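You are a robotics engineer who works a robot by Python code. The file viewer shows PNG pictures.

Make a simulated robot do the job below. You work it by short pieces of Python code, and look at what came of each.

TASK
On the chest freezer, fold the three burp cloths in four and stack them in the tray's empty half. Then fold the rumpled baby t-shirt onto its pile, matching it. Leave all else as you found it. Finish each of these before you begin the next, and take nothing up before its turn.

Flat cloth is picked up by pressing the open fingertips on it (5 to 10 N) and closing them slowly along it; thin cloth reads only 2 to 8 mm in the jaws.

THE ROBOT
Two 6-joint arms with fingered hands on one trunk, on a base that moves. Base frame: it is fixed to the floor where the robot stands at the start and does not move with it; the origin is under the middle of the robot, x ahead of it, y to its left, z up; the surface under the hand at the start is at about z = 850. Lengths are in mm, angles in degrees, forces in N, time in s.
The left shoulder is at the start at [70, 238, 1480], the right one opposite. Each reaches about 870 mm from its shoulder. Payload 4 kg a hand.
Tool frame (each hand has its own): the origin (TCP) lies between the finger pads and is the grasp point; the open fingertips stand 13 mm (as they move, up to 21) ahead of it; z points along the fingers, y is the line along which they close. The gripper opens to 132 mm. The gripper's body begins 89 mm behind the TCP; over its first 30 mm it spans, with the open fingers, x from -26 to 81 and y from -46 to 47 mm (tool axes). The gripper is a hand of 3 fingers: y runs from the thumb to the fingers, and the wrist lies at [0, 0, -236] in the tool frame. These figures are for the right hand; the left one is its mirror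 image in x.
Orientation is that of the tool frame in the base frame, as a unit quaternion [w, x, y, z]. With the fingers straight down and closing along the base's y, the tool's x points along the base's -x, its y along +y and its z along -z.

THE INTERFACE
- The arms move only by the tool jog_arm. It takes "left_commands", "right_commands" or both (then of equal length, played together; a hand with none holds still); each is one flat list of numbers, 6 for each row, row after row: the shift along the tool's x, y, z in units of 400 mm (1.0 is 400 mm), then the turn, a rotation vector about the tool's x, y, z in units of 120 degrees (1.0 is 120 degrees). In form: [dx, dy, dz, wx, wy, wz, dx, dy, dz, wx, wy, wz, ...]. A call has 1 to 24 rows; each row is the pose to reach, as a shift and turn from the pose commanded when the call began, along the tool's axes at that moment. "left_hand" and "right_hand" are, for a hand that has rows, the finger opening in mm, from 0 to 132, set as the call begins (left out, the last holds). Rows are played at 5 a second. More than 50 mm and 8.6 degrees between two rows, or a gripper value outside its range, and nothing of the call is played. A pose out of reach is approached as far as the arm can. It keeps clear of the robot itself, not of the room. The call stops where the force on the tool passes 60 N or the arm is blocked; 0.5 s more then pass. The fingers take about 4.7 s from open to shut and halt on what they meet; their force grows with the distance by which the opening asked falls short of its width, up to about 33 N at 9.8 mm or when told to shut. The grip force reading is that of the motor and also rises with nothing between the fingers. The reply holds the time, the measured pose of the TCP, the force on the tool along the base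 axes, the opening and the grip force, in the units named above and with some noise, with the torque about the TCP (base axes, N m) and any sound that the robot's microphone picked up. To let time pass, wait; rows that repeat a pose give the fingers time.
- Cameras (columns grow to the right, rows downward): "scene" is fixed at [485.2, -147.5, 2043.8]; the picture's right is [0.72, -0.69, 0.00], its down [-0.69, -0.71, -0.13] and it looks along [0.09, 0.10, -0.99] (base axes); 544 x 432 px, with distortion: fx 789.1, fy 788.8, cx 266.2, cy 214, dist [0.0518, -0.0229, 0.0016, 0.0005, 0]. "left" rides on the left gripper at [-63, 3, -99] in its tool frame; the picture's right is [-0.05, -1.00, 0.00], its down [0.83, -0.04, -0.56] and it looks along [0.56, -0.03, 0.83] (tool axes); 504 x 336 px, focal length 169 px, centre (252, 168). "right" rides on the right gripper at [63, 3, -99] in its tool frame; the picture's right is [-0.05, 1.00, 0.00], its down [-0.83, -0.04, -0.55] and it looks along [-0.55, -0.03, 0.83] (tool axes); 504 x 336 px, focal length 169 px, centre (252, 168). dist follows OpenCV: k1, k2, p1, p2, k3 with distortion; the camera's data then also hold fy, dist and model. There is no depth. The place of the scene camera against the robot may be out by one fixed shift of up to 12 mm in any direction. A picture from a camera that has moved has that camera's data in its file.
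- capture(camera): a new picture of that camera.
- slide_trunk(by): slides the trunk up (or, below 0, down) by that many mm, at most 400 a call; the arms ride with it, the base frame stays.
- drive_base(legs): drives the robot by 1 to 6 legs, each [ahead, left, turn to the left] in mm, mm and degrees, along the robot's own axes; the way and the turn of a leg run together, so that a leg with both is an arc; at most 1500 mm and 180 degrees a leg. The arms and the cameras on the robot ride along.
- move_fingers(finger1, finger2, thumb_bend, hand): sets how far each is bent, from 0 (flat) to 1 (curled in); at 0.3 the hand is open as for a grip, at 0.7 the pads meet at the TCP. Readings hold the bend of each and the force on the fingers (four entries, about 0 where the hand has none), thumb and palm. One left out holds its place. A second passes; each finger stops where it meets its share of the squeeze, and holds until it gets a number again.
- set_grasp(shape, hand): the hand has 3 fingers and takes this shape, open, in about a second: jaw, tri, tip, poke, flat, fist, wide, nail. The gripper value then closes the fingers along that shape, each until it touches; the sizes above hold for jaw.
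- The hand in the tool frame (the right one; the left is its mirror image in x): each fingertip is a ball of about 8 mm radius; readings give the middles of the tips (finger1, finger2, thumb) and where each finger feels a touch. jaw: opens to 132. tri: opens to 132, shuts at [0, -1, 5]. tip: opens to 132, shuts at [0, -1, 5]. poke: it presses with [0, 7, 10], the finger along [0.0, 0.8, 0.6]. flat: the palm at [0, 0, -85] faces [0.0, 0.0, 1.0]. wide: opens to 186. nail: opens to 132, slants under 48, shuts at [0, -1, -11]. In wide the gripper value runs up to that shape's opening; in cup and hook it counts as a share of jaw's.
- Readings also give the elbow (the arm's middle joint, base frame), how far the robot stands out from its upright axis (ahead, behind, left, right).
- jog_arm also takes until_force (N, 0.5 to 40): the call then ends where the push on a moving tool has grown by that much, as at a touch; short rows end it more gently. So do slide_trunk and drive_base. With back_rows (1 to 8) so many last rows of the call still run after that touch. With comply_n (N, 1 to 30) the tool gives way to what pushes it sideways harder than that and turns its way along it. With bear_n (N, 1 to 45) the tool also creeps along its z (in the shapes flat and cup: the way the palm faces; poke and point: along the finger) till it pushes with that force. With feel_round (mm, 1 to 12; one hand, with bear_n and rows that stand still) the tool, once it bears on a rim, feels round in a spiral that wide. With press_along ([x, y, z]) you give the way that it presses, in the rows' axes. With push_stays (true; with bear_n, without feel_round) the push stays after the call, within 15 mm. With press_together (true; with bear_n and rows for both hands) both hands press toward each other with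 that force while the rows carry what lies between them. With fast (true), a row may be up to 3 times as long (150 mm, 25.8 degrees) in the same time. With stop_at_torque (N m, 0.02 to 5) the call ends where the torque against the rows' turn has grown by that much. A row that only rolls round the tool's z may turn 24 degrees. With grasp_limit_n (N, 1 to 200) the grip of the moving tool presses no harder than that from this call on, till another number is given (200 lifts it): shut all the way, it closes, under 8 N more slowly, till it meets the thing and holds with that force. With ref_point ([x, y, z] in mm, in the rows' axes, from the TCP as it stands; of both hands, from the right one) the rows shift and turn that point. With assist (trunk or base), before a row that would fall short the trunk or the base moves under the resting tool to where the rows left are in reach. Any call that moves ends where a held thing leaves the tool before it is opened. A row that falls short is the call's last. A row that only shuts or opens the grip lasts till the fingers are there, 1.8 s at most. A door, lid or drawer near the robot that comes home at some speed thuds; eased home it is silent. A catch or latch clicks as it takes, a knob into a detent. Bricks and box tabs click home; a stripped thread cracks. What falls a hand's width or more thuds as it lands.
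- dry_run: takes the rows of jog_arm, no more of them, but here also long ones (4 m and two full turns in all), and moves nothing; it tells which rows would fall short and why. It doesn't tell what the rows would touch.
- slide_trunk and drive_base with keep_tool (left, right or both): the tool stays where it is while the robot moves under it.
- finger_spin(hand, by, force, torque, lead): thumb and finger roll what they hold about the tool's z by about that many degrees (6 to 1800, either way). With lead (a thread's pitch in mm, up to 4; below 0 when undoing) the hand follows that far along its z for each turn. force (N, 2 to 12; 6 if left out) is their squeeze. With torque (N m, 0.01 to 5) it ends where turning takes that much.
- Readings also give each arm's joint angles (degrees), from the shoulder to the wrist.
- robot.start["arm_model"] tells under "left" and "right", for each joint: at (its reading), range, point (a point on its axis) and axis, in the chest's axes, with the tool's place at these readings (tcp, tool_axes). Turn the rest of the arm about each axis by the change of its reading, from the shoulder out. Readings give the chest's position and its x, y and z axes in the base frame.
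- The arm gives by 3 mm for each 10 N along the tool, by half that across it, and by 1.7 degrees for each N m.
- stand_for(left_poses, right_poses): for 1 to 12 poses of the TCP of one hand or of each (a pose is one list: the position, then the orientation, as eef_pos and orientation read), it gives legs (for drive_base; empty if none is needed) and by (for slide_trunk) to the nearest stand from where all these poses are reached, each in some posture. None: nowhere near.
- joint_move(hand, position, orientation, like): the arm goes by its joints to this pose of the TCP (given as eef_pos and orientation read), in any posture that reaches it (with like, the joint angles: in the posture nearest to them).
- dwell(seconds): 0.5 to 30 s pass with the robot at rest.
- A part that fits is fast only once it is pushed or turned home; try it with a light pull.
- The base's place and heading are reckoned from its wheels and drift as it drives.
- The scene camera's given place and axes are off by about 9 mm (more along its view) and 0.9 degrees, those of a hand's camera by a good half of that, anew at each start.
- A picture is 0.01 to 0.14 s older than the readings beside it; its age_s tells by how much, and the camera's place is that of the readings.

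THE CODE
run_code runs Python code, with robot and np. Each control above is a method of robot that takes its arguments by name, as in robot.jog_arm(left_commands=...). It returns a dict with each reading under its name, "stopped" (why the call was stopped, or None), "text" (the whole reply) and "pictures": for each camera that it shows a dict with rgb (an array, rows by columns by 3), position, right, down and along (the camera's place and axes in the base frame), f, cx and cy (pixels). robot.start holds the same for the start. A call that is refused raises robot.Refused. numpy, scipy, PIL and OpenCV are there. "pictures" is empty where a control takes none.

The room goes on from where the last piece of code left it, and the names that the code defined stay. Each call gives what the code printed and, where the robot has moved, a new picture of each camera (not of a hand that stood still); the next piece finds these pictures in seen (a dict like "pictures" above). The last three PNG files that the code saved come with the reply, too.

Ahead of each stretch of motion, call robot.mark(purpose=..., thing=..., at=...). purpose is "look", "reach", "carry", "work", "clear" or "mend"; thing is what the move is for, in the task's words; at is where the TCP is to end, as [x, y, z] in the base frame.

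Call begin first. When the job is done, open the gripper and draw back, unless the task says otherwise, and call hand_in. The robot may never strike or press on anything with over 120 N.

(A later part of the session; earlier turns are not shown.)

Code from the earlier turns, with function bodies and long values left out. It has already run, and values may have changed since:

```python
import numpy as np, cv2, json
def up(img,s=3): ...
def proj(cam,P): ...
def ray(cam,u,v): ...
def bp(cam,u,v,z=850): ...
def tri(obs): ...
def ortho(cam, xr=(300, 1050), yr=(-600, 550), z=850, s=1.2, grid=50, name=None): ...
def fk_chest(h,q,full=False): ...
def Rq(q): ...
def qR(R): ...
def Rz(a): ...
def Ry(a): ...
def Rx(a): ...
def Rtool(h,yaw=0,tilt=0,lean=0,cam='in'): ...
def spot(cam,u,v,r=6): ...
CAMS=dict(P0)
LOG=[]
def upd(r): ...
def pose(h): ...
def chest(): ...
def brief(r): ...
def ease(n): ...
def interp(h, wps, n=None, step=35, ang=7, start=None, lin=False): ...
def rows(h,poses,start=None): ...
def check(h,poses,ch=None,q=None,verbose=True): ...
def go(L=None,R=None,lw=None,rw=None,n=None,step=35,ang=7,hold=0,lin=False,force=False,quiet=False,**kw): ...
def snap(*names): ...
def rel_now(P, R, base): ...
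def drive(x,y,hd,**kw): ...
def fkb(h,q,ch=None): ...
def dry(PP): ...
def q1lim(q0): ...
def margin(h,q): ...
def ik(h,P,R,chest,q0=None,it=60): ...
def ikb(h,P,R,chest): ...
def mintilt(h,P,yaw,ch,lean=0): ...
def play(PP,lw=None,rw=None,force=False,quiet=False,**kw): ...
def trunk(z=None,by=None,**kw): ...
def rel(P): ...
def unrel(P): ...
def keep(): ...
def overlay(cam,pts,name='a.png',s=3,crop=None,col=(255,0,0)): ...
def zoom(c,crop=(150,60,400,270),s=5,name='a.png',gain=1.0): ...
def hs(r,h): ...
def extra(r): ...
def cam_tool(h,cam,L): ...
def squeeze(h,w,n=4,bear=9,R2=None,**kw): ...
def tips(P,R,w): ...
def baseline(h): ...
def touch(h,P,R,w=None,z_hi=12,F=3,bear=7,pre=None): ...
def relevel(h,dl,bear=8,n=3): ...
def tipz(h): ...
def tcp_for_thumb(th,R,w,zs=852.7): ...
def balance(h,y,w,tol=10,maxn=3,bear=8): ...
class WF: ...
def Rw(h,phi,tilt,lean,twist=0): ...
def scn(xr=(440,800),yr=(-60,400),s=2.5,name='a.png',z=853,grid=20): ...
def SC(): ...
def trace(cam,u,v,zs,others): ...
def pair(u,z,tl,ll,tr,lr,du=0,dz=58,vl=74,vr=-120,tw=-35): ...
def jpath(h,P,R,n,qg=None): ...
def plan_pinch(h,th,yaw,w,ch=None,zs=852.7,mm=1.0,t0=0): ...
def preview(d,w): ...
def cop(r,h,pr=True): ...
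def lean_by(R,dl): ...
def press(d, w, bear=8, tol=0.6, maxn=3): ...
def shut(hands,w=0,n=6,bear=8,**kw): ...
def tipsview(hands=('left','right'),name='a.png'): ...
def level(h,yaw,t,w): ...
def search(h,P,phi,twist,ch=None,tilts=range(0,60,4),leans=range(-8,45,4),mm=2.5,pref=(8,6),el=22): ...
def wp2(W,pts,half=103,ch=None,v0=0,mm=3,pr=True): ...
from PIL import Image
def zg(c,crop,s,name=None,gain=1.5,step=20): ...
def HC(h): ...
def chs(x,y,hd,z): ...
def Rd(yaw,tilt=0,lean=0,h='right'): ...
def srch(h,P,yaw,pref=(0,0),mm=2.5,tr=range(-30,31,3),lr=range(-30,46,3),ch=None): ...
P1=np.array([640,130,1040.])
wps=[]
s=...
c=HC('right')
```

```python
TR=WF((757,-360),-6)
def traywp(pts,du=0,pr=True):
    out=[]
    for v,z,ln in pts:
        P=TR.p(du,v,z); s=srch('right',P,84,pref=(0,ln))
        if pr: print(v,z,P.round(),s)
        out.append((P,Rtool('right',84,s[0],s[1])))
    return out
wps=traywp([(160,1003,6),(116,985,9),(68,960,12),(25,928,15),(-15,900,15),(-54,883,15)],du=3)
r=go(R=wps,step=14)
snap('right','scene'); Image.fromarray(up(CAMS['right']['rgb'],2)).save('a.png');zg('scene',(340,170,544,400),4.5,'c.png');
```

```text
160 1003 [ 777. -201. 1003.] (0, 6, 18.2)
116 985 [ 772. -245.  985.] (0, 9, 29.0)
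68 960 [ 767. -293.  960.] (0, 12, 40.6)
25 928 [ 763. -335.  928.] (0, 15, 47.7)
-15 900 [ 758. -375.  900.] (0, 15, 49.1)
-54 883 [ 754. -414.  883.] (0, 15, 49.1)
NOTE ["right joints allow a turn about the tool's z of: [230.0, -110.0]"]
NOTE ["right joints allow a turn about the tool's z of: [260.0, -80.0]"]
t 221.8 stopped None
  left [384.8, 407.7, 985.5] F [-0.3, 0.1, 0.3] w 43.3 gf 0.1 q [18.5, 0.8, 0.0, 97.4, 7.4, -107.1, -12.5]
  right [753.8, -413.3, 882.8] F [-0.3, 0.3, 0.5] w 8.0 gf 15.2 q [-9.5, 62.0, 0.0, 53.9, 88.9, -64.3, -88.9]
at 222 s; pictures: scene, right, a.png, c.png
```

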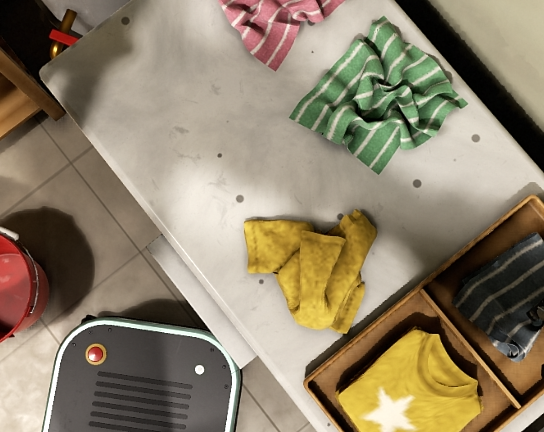

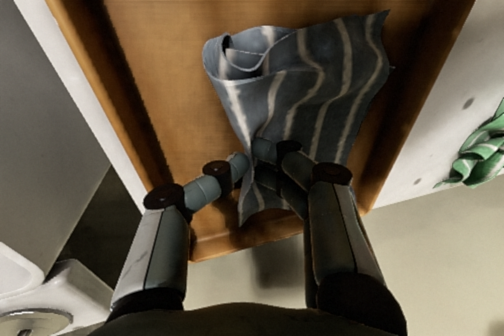

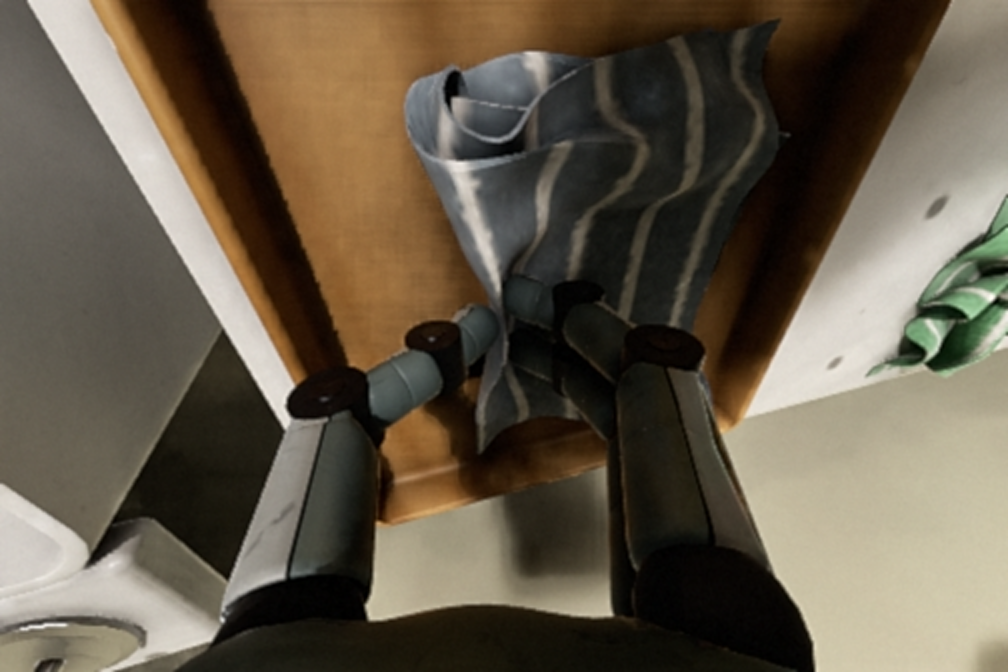

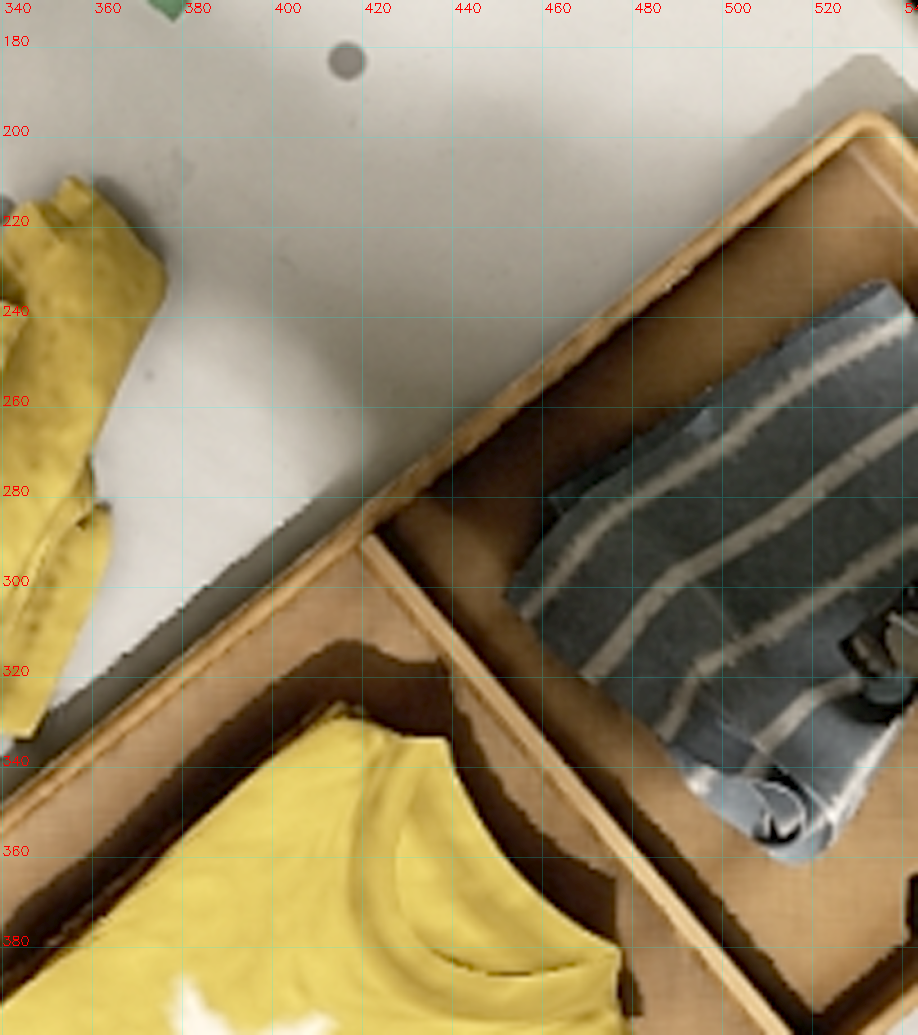

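```python
P,R=pose('right')
robot.mark(purpose='clear',thing='blue burp cloth',at=[755,-370,985])
r=go(R=[(P+[0,-3,3],None)],rw=34,n=2,hold=3,quiet=True)
r=go(R=[(P+[0,0,50],None),((760,-375,985),Rtool('right',84,0,6))],rw=44,step=22)
snap('right','scene'); Image.fromarray(up(CAMS['right']['rgb'],2)).save('a.png');zg('scene',(340,170,544,400),4.5,'c.png');zg('right',(140,0,380,200),4,'b.png');
```

```text
NOTE ["right joints allow a turn about the tool's z of: [240.0, -100.0]"]
t 224.6 stopped None
  left [384.7, 407.7, 985.5] F [-0.2, 0.2, 0.2] w 43.3 gf 0.0 q [18.4, 0.8, 0.0, 97.5, 7.4, -107.1, -12.5]
  right [761.5, -374.9, 984.1] F [-0.3, 0.2, 0.8] w 44.6 gf 0.0 q [-33.3, 90.2, 0.0, 77.9, 104.3, -54.9, -65.0]
at 225 s; pictures: scene, right, a.png, c.png, b.png
```

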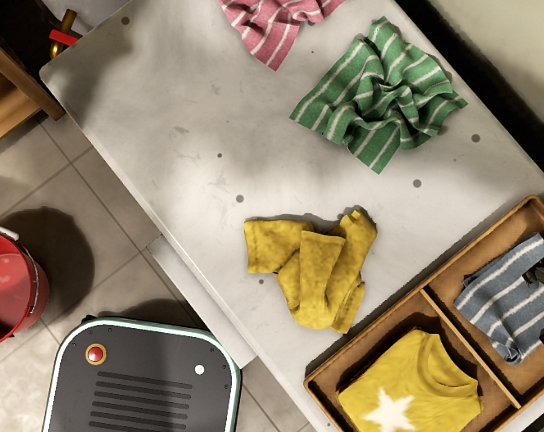

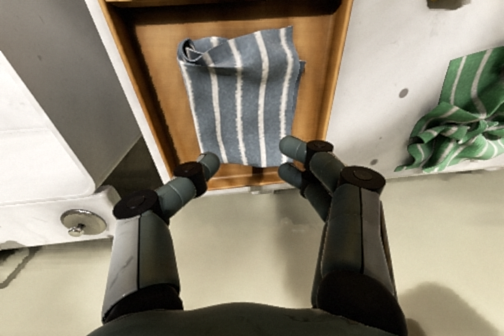

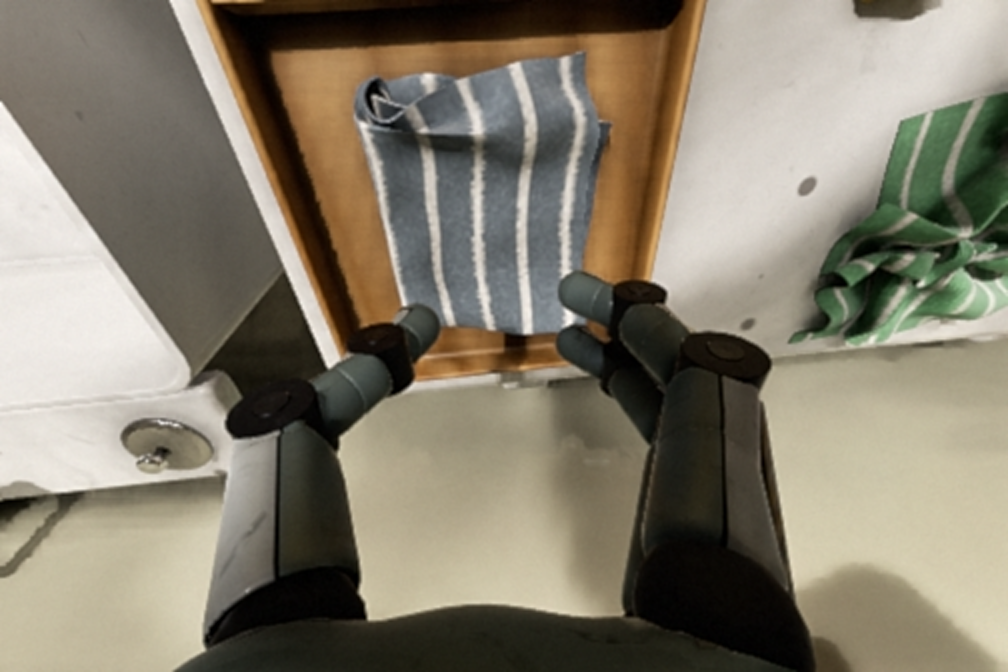

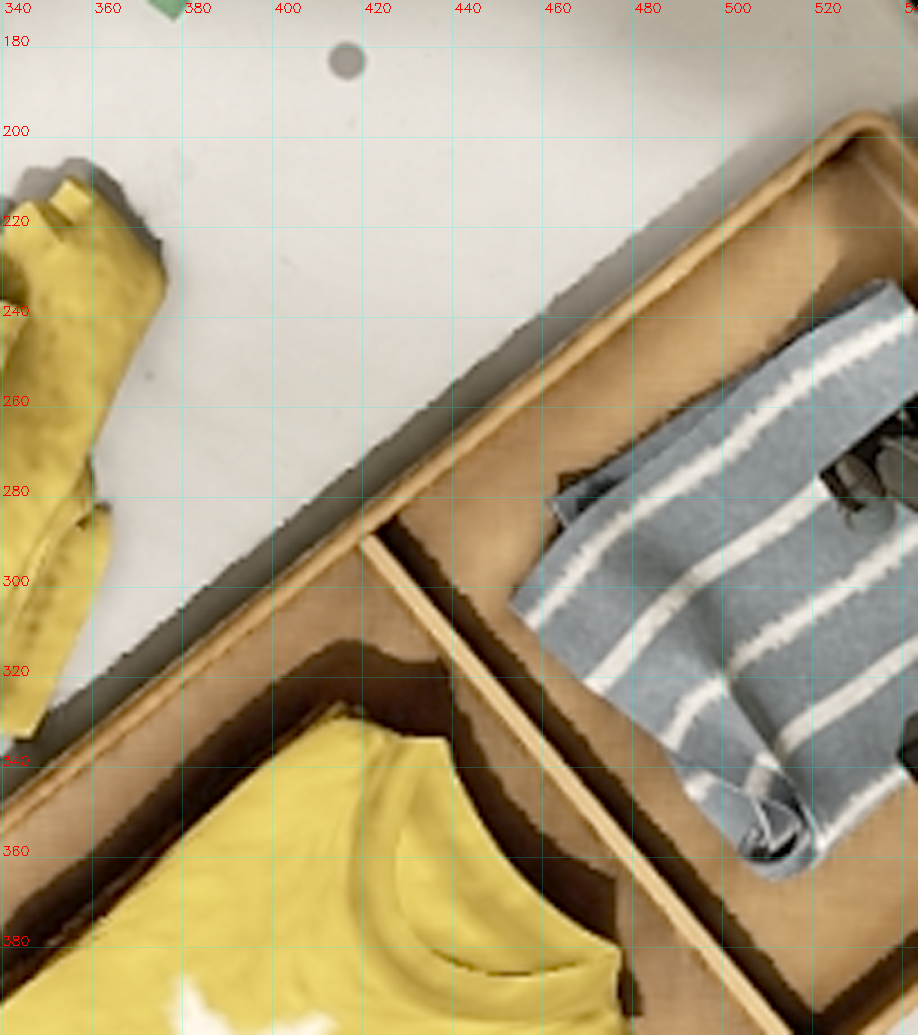

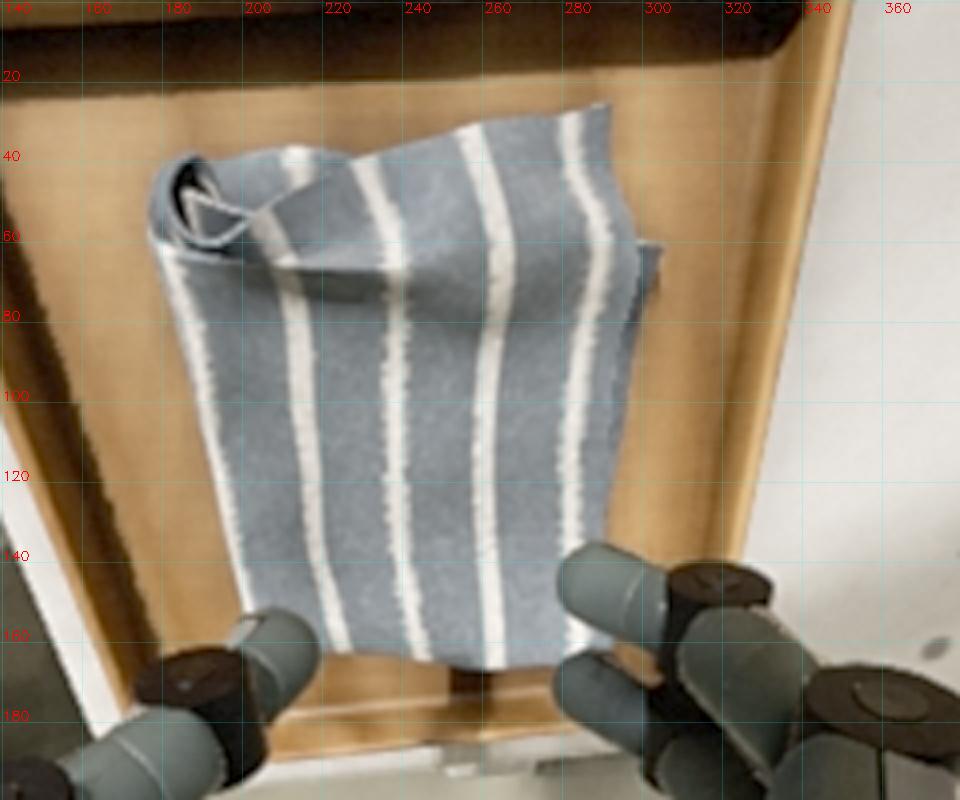

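```python
c=HC('right')
for nm,a,b in (('top corner',(291,26),(452.5,302.5)),('low corner',(305,61),(461.5,280)),('roll top',(181,61),(522,358)),('s4 crest',(211,65),(509.5,340)),('s3 crest',(238,66),(501,319)),('s3 edge',(230,39),(488,335))):
    P,e=tri([(c,*a),(SC(),*b)]); print(nm,P.round(0),TR.inv(P).round(0),np.round(e,1))
ortho(c,(630,900),(-490,-230),z=866,s=3.5,grid=20,name='a.png'); scn((630,900),(-490,-230),3.5,'b.png',z=866);
```

```text
top corner [ 685. -302.  857.] [-77.  50. 857.] [4.2 4.2]
low corner [ 720. -287.  856.] [-45.  69. 856.] [3.5 3.5]
roll top [ 695. -415.  906.] [-56. -62. 906.] [0.9 0.9]
s4 crest [ 703. -392.  884.] [-50. -37. 884.] [2.4 2.4]
s3 crest [ 712. -364.  886.] [-44.  -9. 886.] [6.2 6.2]
s3 edge [ 686. -368.  877.] [-69. -15. 877.] [3.5 3.5]
at 225 s; pictures: a.png, b.png
```

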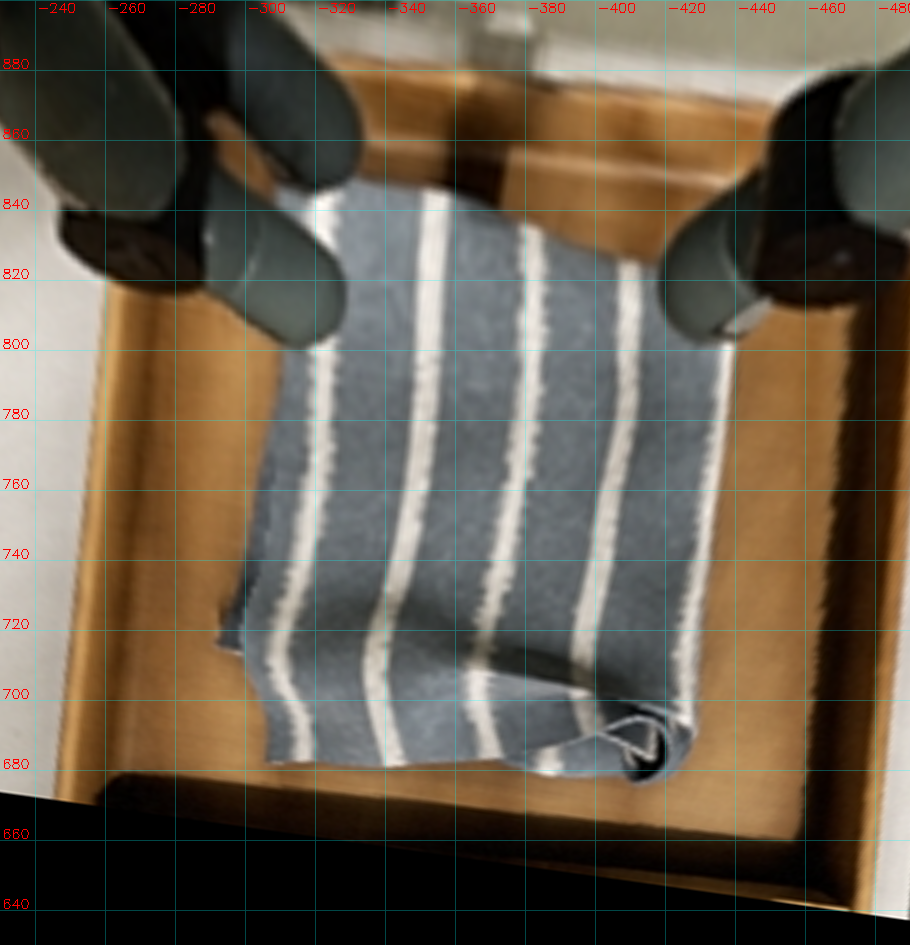

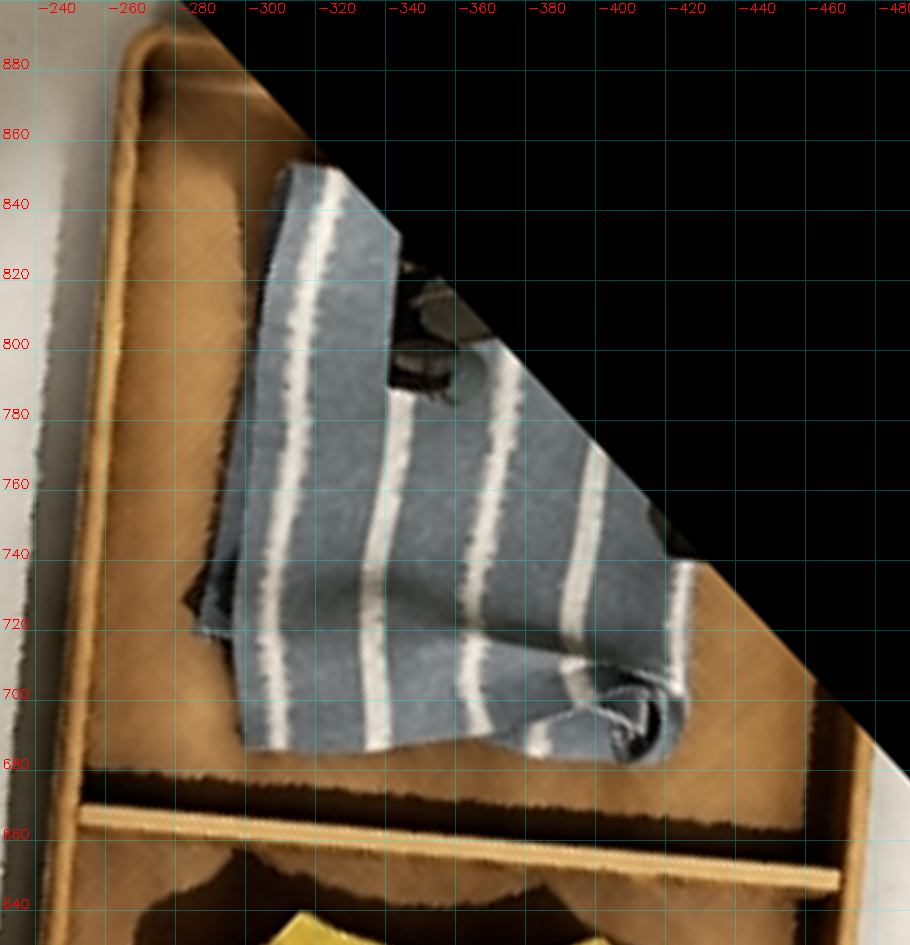

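```python
P=np.array([722,-268,925.]); 
for yaw,t in ((10,-25),(10,-15),(20,-20)):
    print(yaw,t,ikb('right',P,Rtool('right',yaw,t,5),chest()))
R=Rtool('right',10,-25,5); print(P+R@np.array([63,3,-99]))
robot.mark(purpose='look',thing='blue burp cloth: its layers from the side',at=P.tolist())
r=go(R=[((745,-320,975),Rtool('right',50,-8,5)),(P,R)],rw=96,step=25)
snap('right','scene'); Image.fromarray(up(CAMS['right']['rgb'],2)).save('a.png');zg('right',(140,100,400,260),4,'b.png');
```

```text
10 -25 (13.730848286988433, array([   2.49510263,   34.21204754,    0.        ,   91.98353886,
          9.53289898, -101.26915171,   25.61359057]))
10 -15 (20.752576340079685, array([ -1.63832512,  42.95509563,   0.        ,  93.6989488 ,
        27.41874144, -94.24742366,  29.22731426]))
20 -20 (20.532293937376508, array([ -2.79593504,  40.46469154,   0.        ,  96.12511689,
        19.95464969, -94.46770606,  20.47676386]))
[ 702.34708473 -171.00248421  988.12087493]
right n 13 worst margin (-102.9, 3, array([-33.,  90.,   0.,  89.,  88., -51., -26.]))
Traceback (most recent call last):
  File "code110", line 6, in <module>
    r=go(R=[((745,-320,975),Rtool('right',50,-8,5)),(P,R)],rw=96,step=25)
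  File "code7", line 52, in go
    return play(PP,lw,rw,force,quiet,**kw)
  File "code13", line 9, in play
    raise Exception(d['text'])
Exception: right hand would fall short: row 1, 2, 3, 4, 5, 6, 7 (row 1: the arm can't take that pose from this posture; short by 4.0 mm and 3.0 degrees; another posture of the arm reaches the last pose; with assist the robot looks for a place from which the rows are in reach)
right fingertips at the last pose, as now bent (base frame): [[750.0, -254.0, 919.0], [753.0, -276.0, 929.0], [691.0, -275.0, 920.0]]
at 225 s; pictures: scene
```

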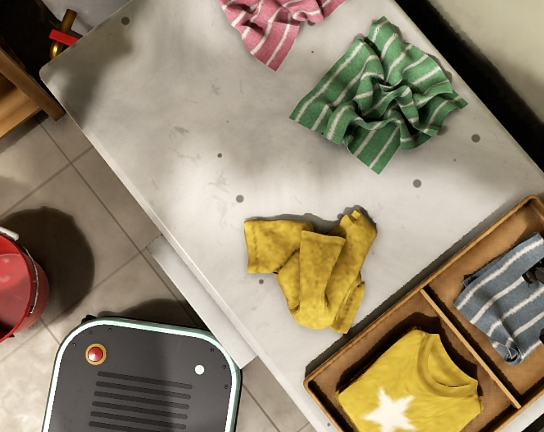

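```python
pp=jpath('right',P,R,16)
print([p.round().tolist() for p,_ in pp[::2]])
r=play({'right':pp},rw=96)
snap('right','scene'); Image.fromarray(up(CAMS['right']['rgb'],2)).save('a.png');zg('right',(140,100,400,260),4,'b.png');
```

```text
[[754.0, -378.0, 977.0], [737.0, -384.0, 958.0], [720.0, -384.0, 936.0], [709.0, -375.0, 915.0], [707.0, -356.0, 902.0], [711.0, -330.0, 899.0], [717.0, -302.0, 907.0], [721.0, -277.0, 919.0]]
NOTE ["right joints allow a turn about the tool's z of: [140.0, -190.0]"]
t 228.3 stopped None
  left [384.6, 407.8, 985.5] F [-0.3, -0.2, 0.2] w 43.3 gf 0.0 q [18.4, 0.8, 0.0, 97.5, 7.3, -107.1, -12.5]
  right [720.5, -267.8, 926.5] F [0.1, -0.2, 1.0] w 93.9 gf 0.0 q [1.3, 35.4, 0.0, 93.6, 11.0, -101.3, 26.9]
at 228 s; pictures: scene, right, a.png, b.png
```

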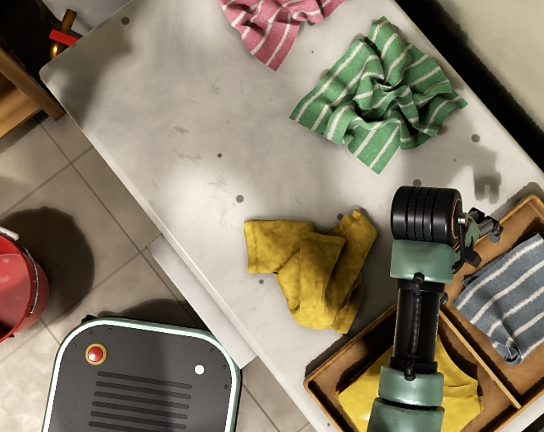

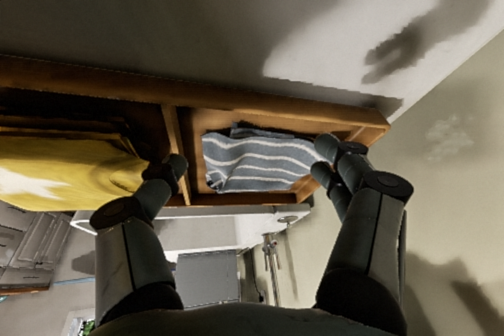

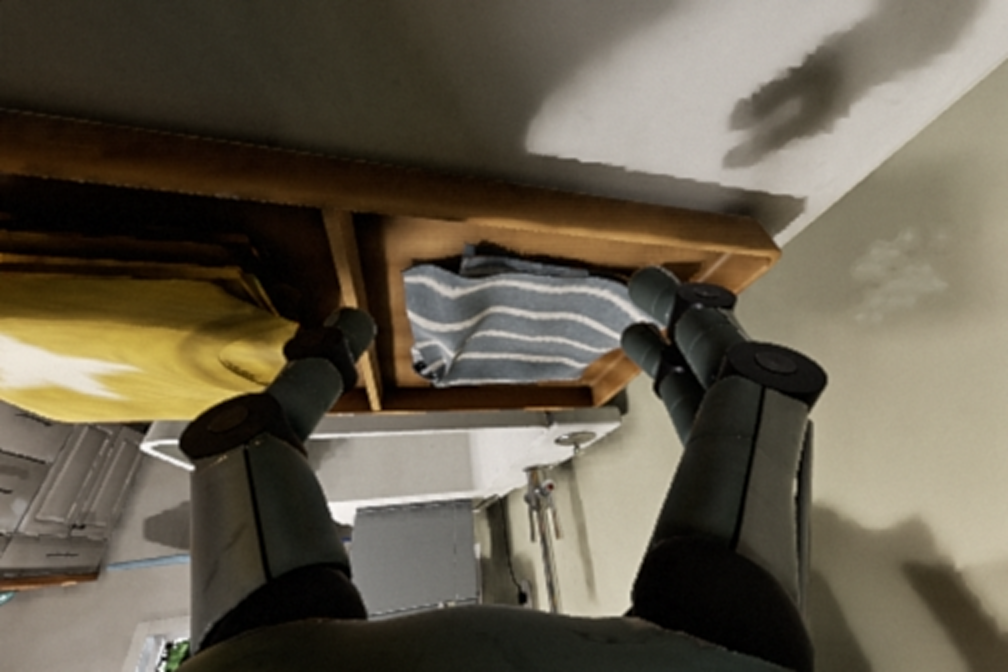

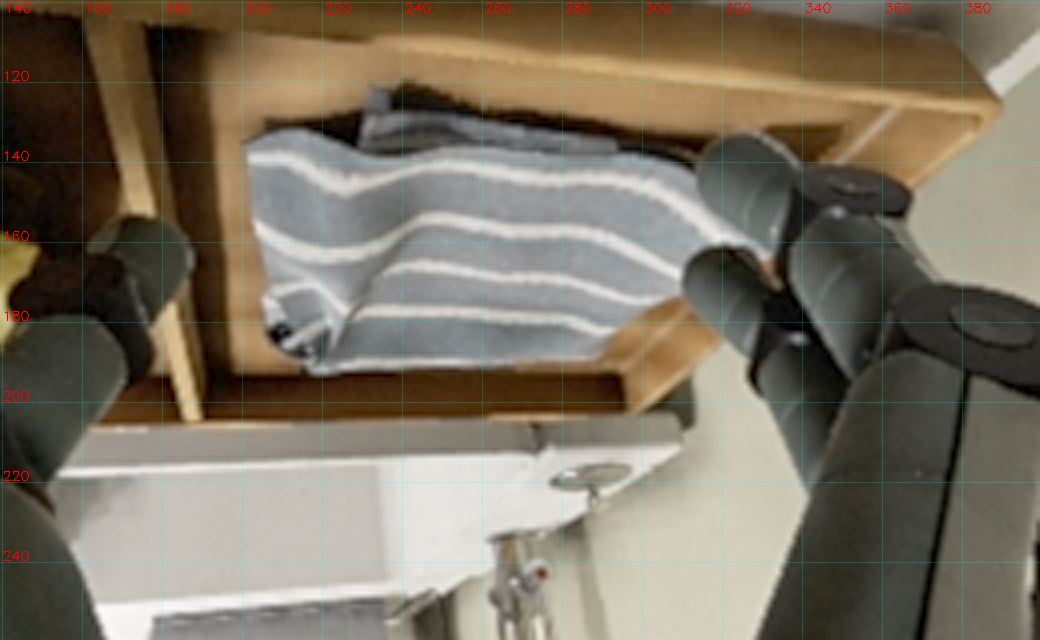

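```python
rl=[c for n,c,_ in LOG if n=='right']; cA=dict(rl[-2]); cB=dict(rl[-1]); cA['cx']-=2; cB['cx']-=2
print(cA['position'],cB['position'])
for nm,a,b in (('corner',(291,26),(201,135)),('s1e',(282,28),(201.5,139)),('s2e',(257,31),(203,156)),('s3e',(230,39),(207,174)),('s1c',(289,57),(225,146)),('s2c',(265,60),(220,164)),('s3c',(238,66),(226,176)),('roll',(181,61),(219,191)),('low',(305,61),(233,122))):
    P,e=tri([(cA,*a),(cB,*b)]); print(nm,P.round(0),np.round(e,1))
zg(cB,(180,110,280,210),9,'a.png',1.6,step=10); zg(cA,(165,15,315,100),7,'b.png',1.4,step=10);
```

```text
[ 698.6 -374.7 1083.1] [ 700.9 -171.1  990.1]
corner [ 681. -306.  863.] [1.1 1.1]
s1e [ 681. -315.  860.] [1.4 1.4]
s2e [ 680. -342.  864.] [1.4 1.4]
s3e [ 682. -370.  872.] [1.6 1.6]
s1c [ 706. -312.  873.] [2. 2.]
s2c [ 703. -339.  878.] [4.1 4.1]
s3c [ 706. -368.  878.] [0.9 0.9]
roll [ 694. -424.  873.] [0.4 0.4]
low [ 714. -290.  860.] [1.5 1.5]
at 228 s; pictures: a.png, b.png
```

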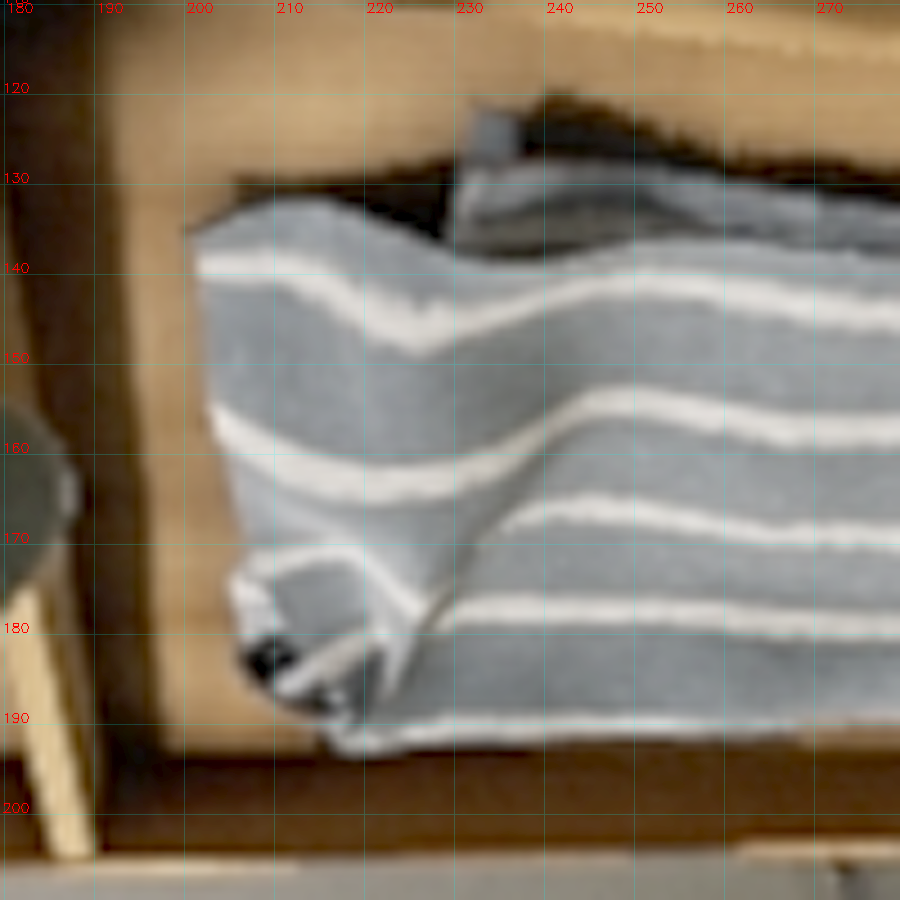

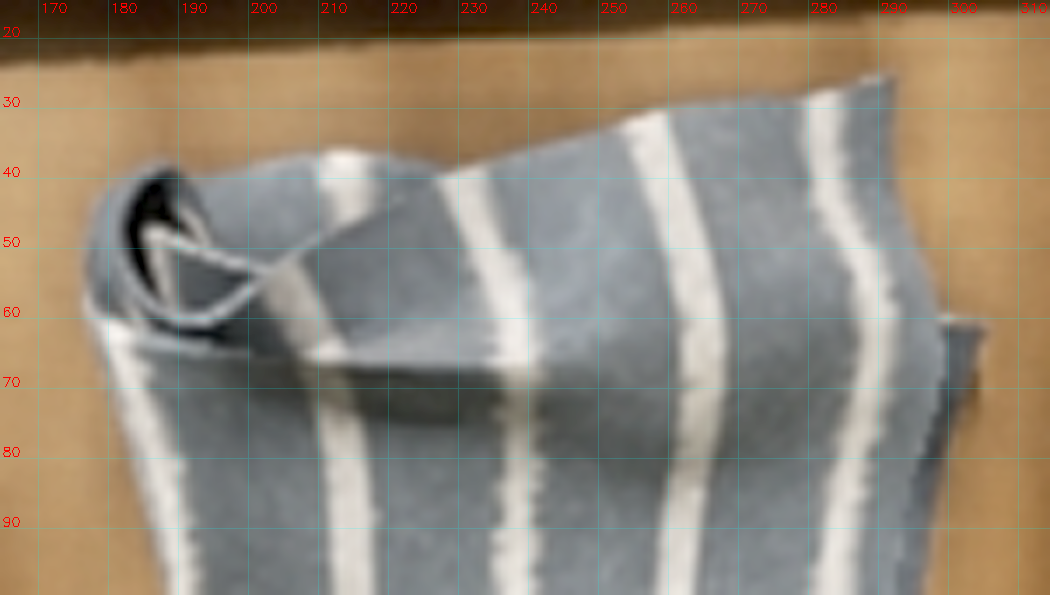

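```python
def lowest(pp,w): return min((tips(p,r,w)[:,2]-8).min() for p,r in pp)
w=44; R=level('right',84,0,w); T=tips((0,0,0),R,w); P=np.array([757,-388,863+8-T[:,2].min()]); print(P,ikb('right',P,R,chest()))
wps=[((745,-335,935),Rtool('right',50,-10,0)),(P+[0,6,40],Rtool('right',80,0,0)),(P+[0,0,17],R)]
pp=interp('right',wps,step=25); print(len(pp),lowest(pp[:-4],70),check('right',pp))
robot.mark(purpose='mend',thing='blue burp cloth: take it out to undo a cuffed edge',at=P.tolist())
r=play({'right':pp+[pp[-1]]},rw=w)
press({'right':(P,R)},w)
r=shut(['right'],22,4,grasp_limit_n=15)
r=shut(['right'],0,5,bear=5,grasp_limit_n=15)
snap('right','scene'); zg('right',(100,0,400,260),3.3,'a.png');
```

```text
[ 757.         -388.          876.69930122] (41.343595642950305, array([ -1.50598467,  54.89710723,   0.        ,  62.45260965,
        57.6888299 , -73.65640436, -70.20380033]))
right n 13 worst margin (15.5, 0, array([  1.,  37.,   0.,  93.,  14., -99.,  24.]))
13 913.4617744972587 15.5
NOTE ["right joints allow a turn about the tool's z of: [240.0, -100.0]"]
t 231.6 stopped None
  left [384.6, 407.8, 985.5] F [-0.4, -0.3, 0.0] w 43.3 gf 0.0 q [18.4, 0.8, 0.0, 97.4, 7.4, -107.1, -12.5]
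  right [756.8, -388.6, 893.4] F [0.0, 0.0, 0.4] w 44.6 gf 0.0 q [-4.5, 58.4, 0.0, 66.5, 61.2, -74.4, -68.1]
   right cop 16.3 Fz -8.1 z 872.9 lean -0.8 w 43.7 ff [0.0, 0.0, 0.0, 0.1, 0.0, 0.0]
[] 235.5
right [757.9, -386.6, 871.5] F [0.3, 0.6, 7.9] w 16.3 gf 0.8 ff [0.0, 0.0, 0.0, 0.0, 0.0, 0.0] tips [[12.0, 15.2, 4.1], [-11.9, 13.2, 3.6], [0.2, -12.9, 2.4]] touch None
[] 237.3
right [757.7, -386.6, 871.3] F [-0.2, 0.9, 5.7] w 4.9 gf 15.0 ff [0.0, 0.0, 0.0, 0.1, 0.0, 0.0] tips [[12.5, 4.9, 2.0], [-12.4, 9.2, 4.8], [-0.5, -4.3, 0.9]] touch None
at 237 s; pictures: scene, right, a.png
```

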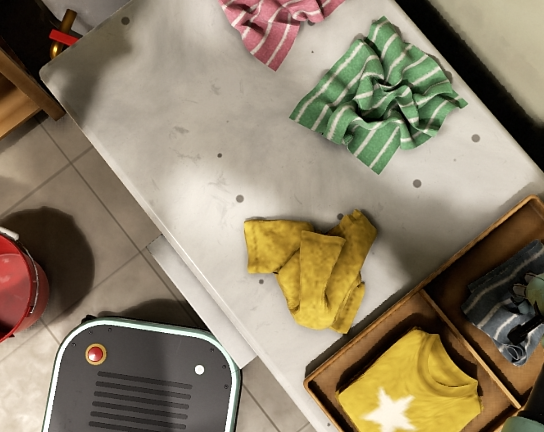

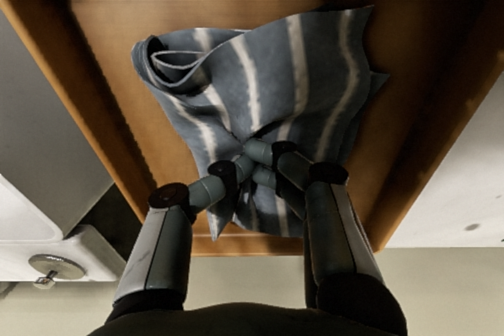

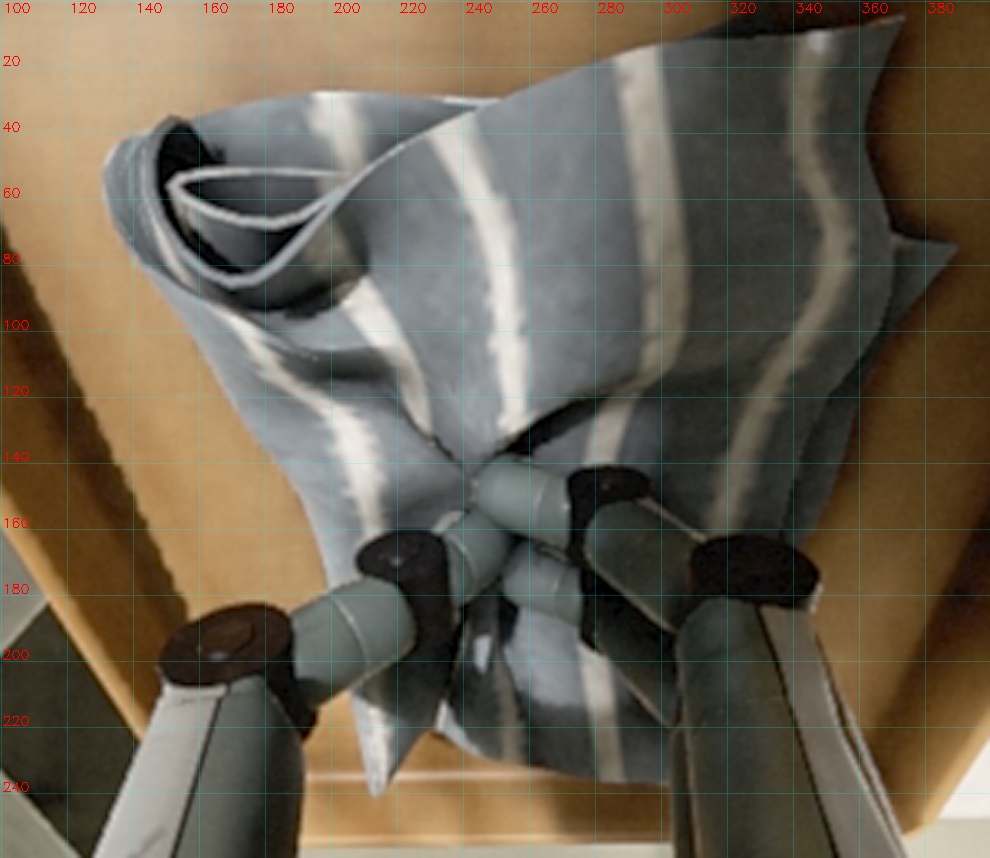

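```python
P,R=pose('right')
r=go(R=[(P+[0,3,40],None)],step=12)
snap('right','scene'); zg('right',(100,0,400,260),3.3,'a.png');
```

```text
NOTE ["right joints allow a turn about the tool's z of: [230.0, -100.0]", 'stopped in row 4 (right hand): the held thing left the tool; the commanded pose is now the measured one']
t 238.3 stopped stopped in row 4 (right hand): the held thing left the tool; the commanded pose is now the measured one
  left [384.5, 407.8, 985.7] F [-0.6, -0.2, 0.2] w 43.3 gf 0.1 q [18.4, 0.8, 0.0, 97.4, 7.4, -107.1, -12.5]
  right [756.8, -385.5, 902.5] F [-0.2, 0.4, 0.0] w 0.0 gf 15.7 q [-6.4, 60.2, 0.0, 69.2, 62.6, -73.9, -65.2]
at 238 s; pictures: scene, right, a.png
```

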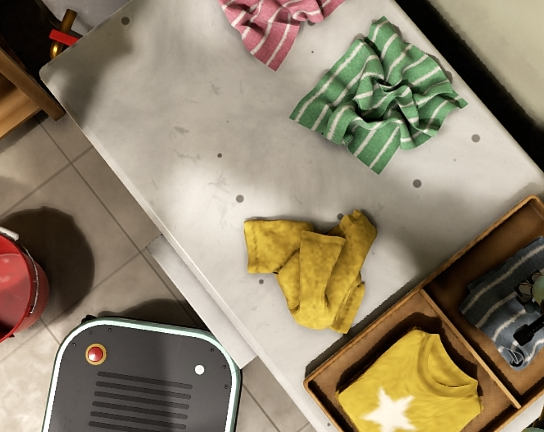

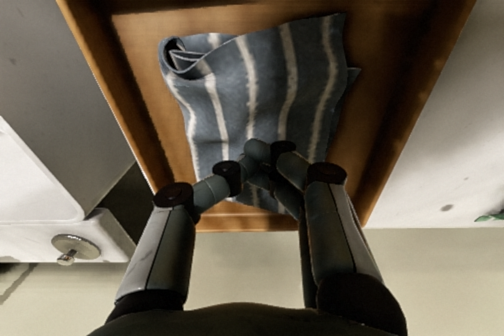

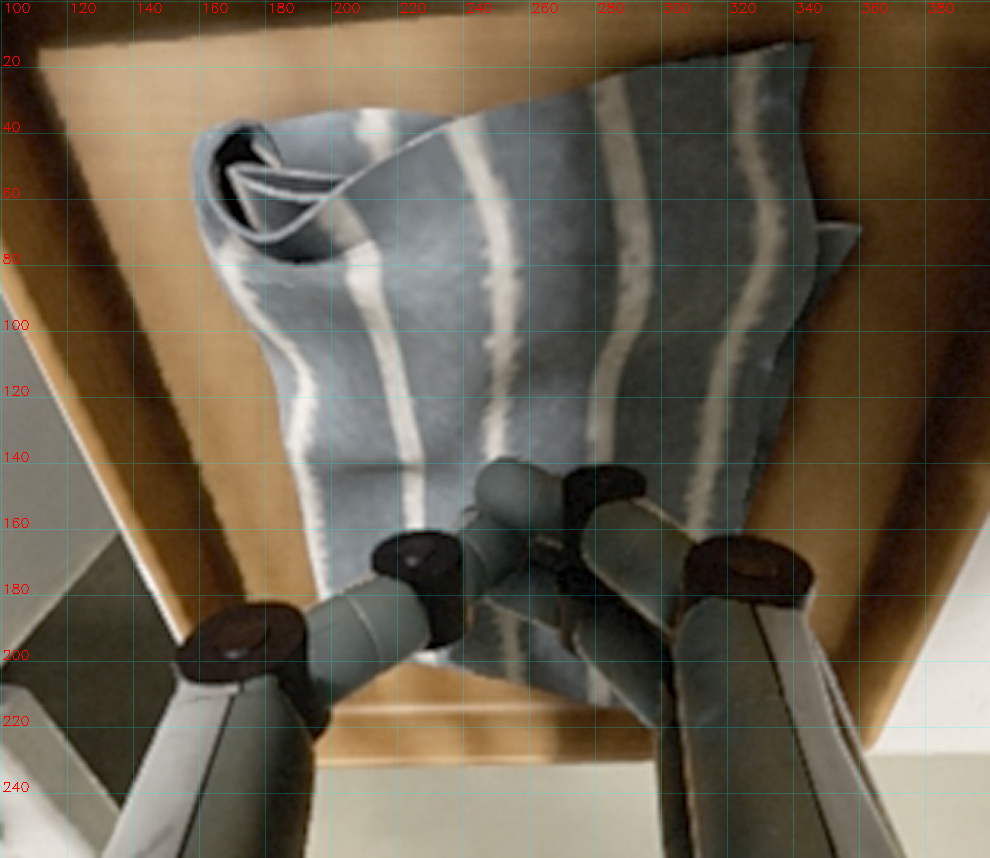

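```python
c=HC('right')
for nm,uv,z in (('corner',(345,13),862),('low',(360,69),866),('s2e',(285,24),864),('s3e',(240,37),872),('s6',(213,33),868)): print(nm,bp(c,*uv,z).round(0))
ortho(c,(640,800),(-470,-250),z=864,s=4.5,grid=10,name='a.png');
```

```text
corner [ 683. -315.  862.]
low [ 714. -303.  866.]
s2e [ 682. -352.  864.]
s3e [ 684. -380.  872.]
s6 [ 679. -396.  868.]
at 238 s; pictures: a.png
```

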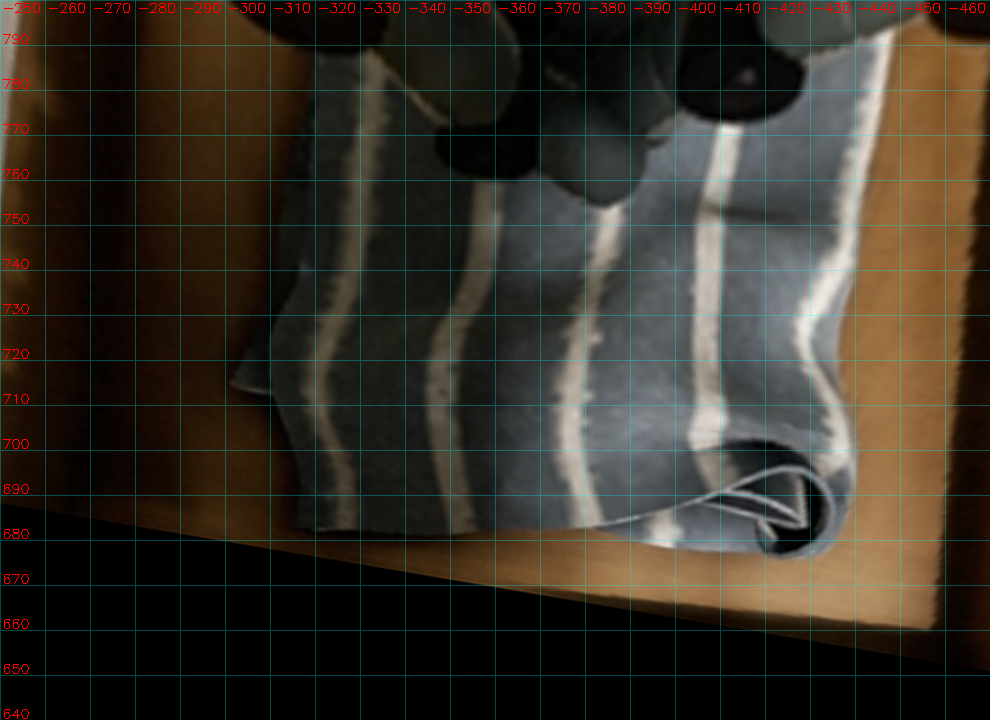

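```python
w=40; R=Rtool('right',88,0,-3); T=tips((0,0,0),R,w); P=np.array([694,-351,858+8-T[:,2].min()]); print(P,ikb('right',P,R,chest()),tips(P,R,w).round())
robot.mark(purpose='mend',thing="blue burp cloth: its top corner, to shake it out",at=P.tolist())
r=go(R=[(P+[25,-15,34],R),(P+[0,0,24],R)],rw=w,n=7,hold=2)
preview({'right':(P,R)},w)
```

```text
[ 694.         -351.          872.68444833] (43.55076404039394, array([-16.79372867,  57.91655926,   0.        ,  83.1224773 ,
        57.20478332, -71.44923596, -56.52493622])) [[ 683. -322.  866.]
 [ 707. -323.  866.]
 [ 693. -380.  870.]]
NOTE ["right joints allow a turn about the tool's z of: [220.0, -120.0]"]
t 240.3 stopped None
  left [384.8, 407.7, 985.6] F [-0.5, -0.2, 0.3] w 43.3 gf 0.1 q [18.5, 0.8, 0.0, 97.4, 7.4, -107.0, -12.5]
  right [694.0, -351.4, 896.4] F [0.1, 0.2, 0.6] w 39.5 gf 0.1 q [-21.8, 65.2, 0.0, 87.9, 63.2, -69.1, -52.3]
at 240 s; pictures: scene, right, a.png
```

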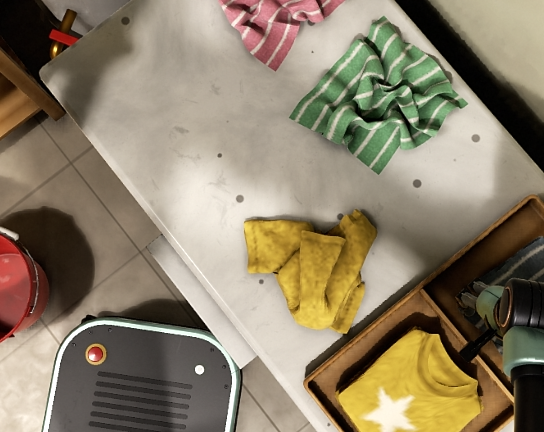

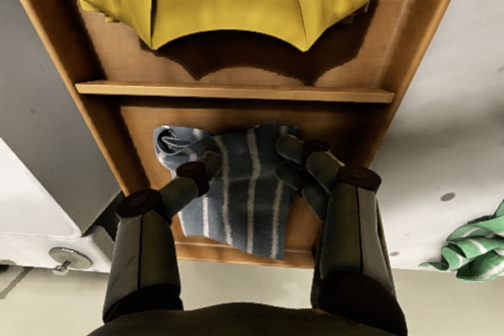

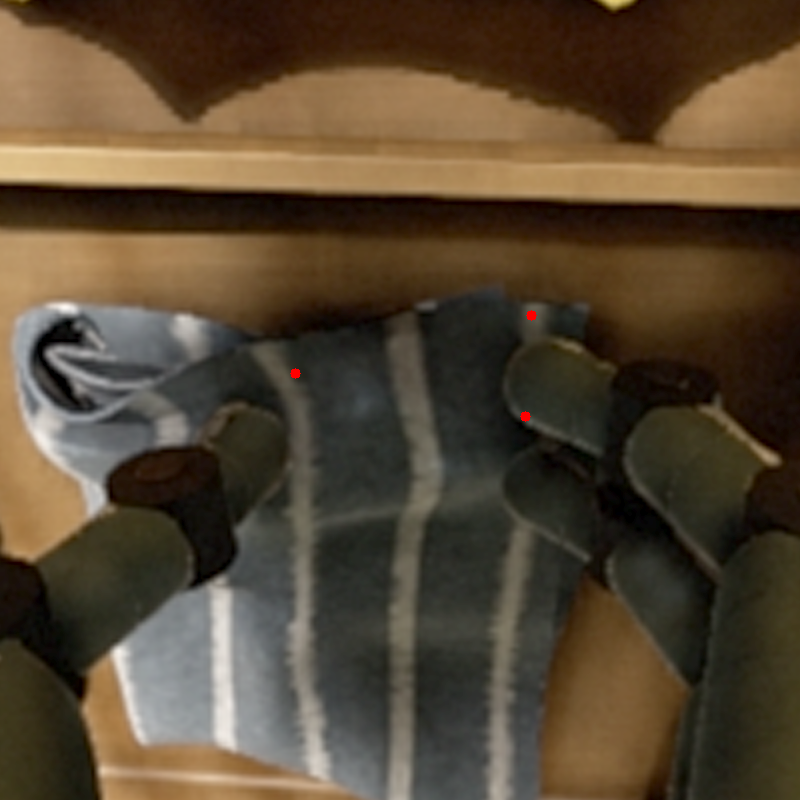

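```python
ims=[]
for i in range(6): snap('right'); ims.append(CAMS['right']['rgb'].astype(float))
c=dict(CAMS['right']); c['rgb']=np.clip(np.mean(ims,0)*2.2,0,255).astype(np.uint8)
zg(c,(145,110,315,200),6,'a.png',1.2,step=500)
c['cx']-=2
print(bp(c,275,122,857).round(),bp(c,296,126,860).round(),bp(c,256,126,857).round())
```

```text
[ 678. -331.  857.] [ 682. -314.  860.] [ 681. -347.  857.]
at 240 s; pictures: a.png
```

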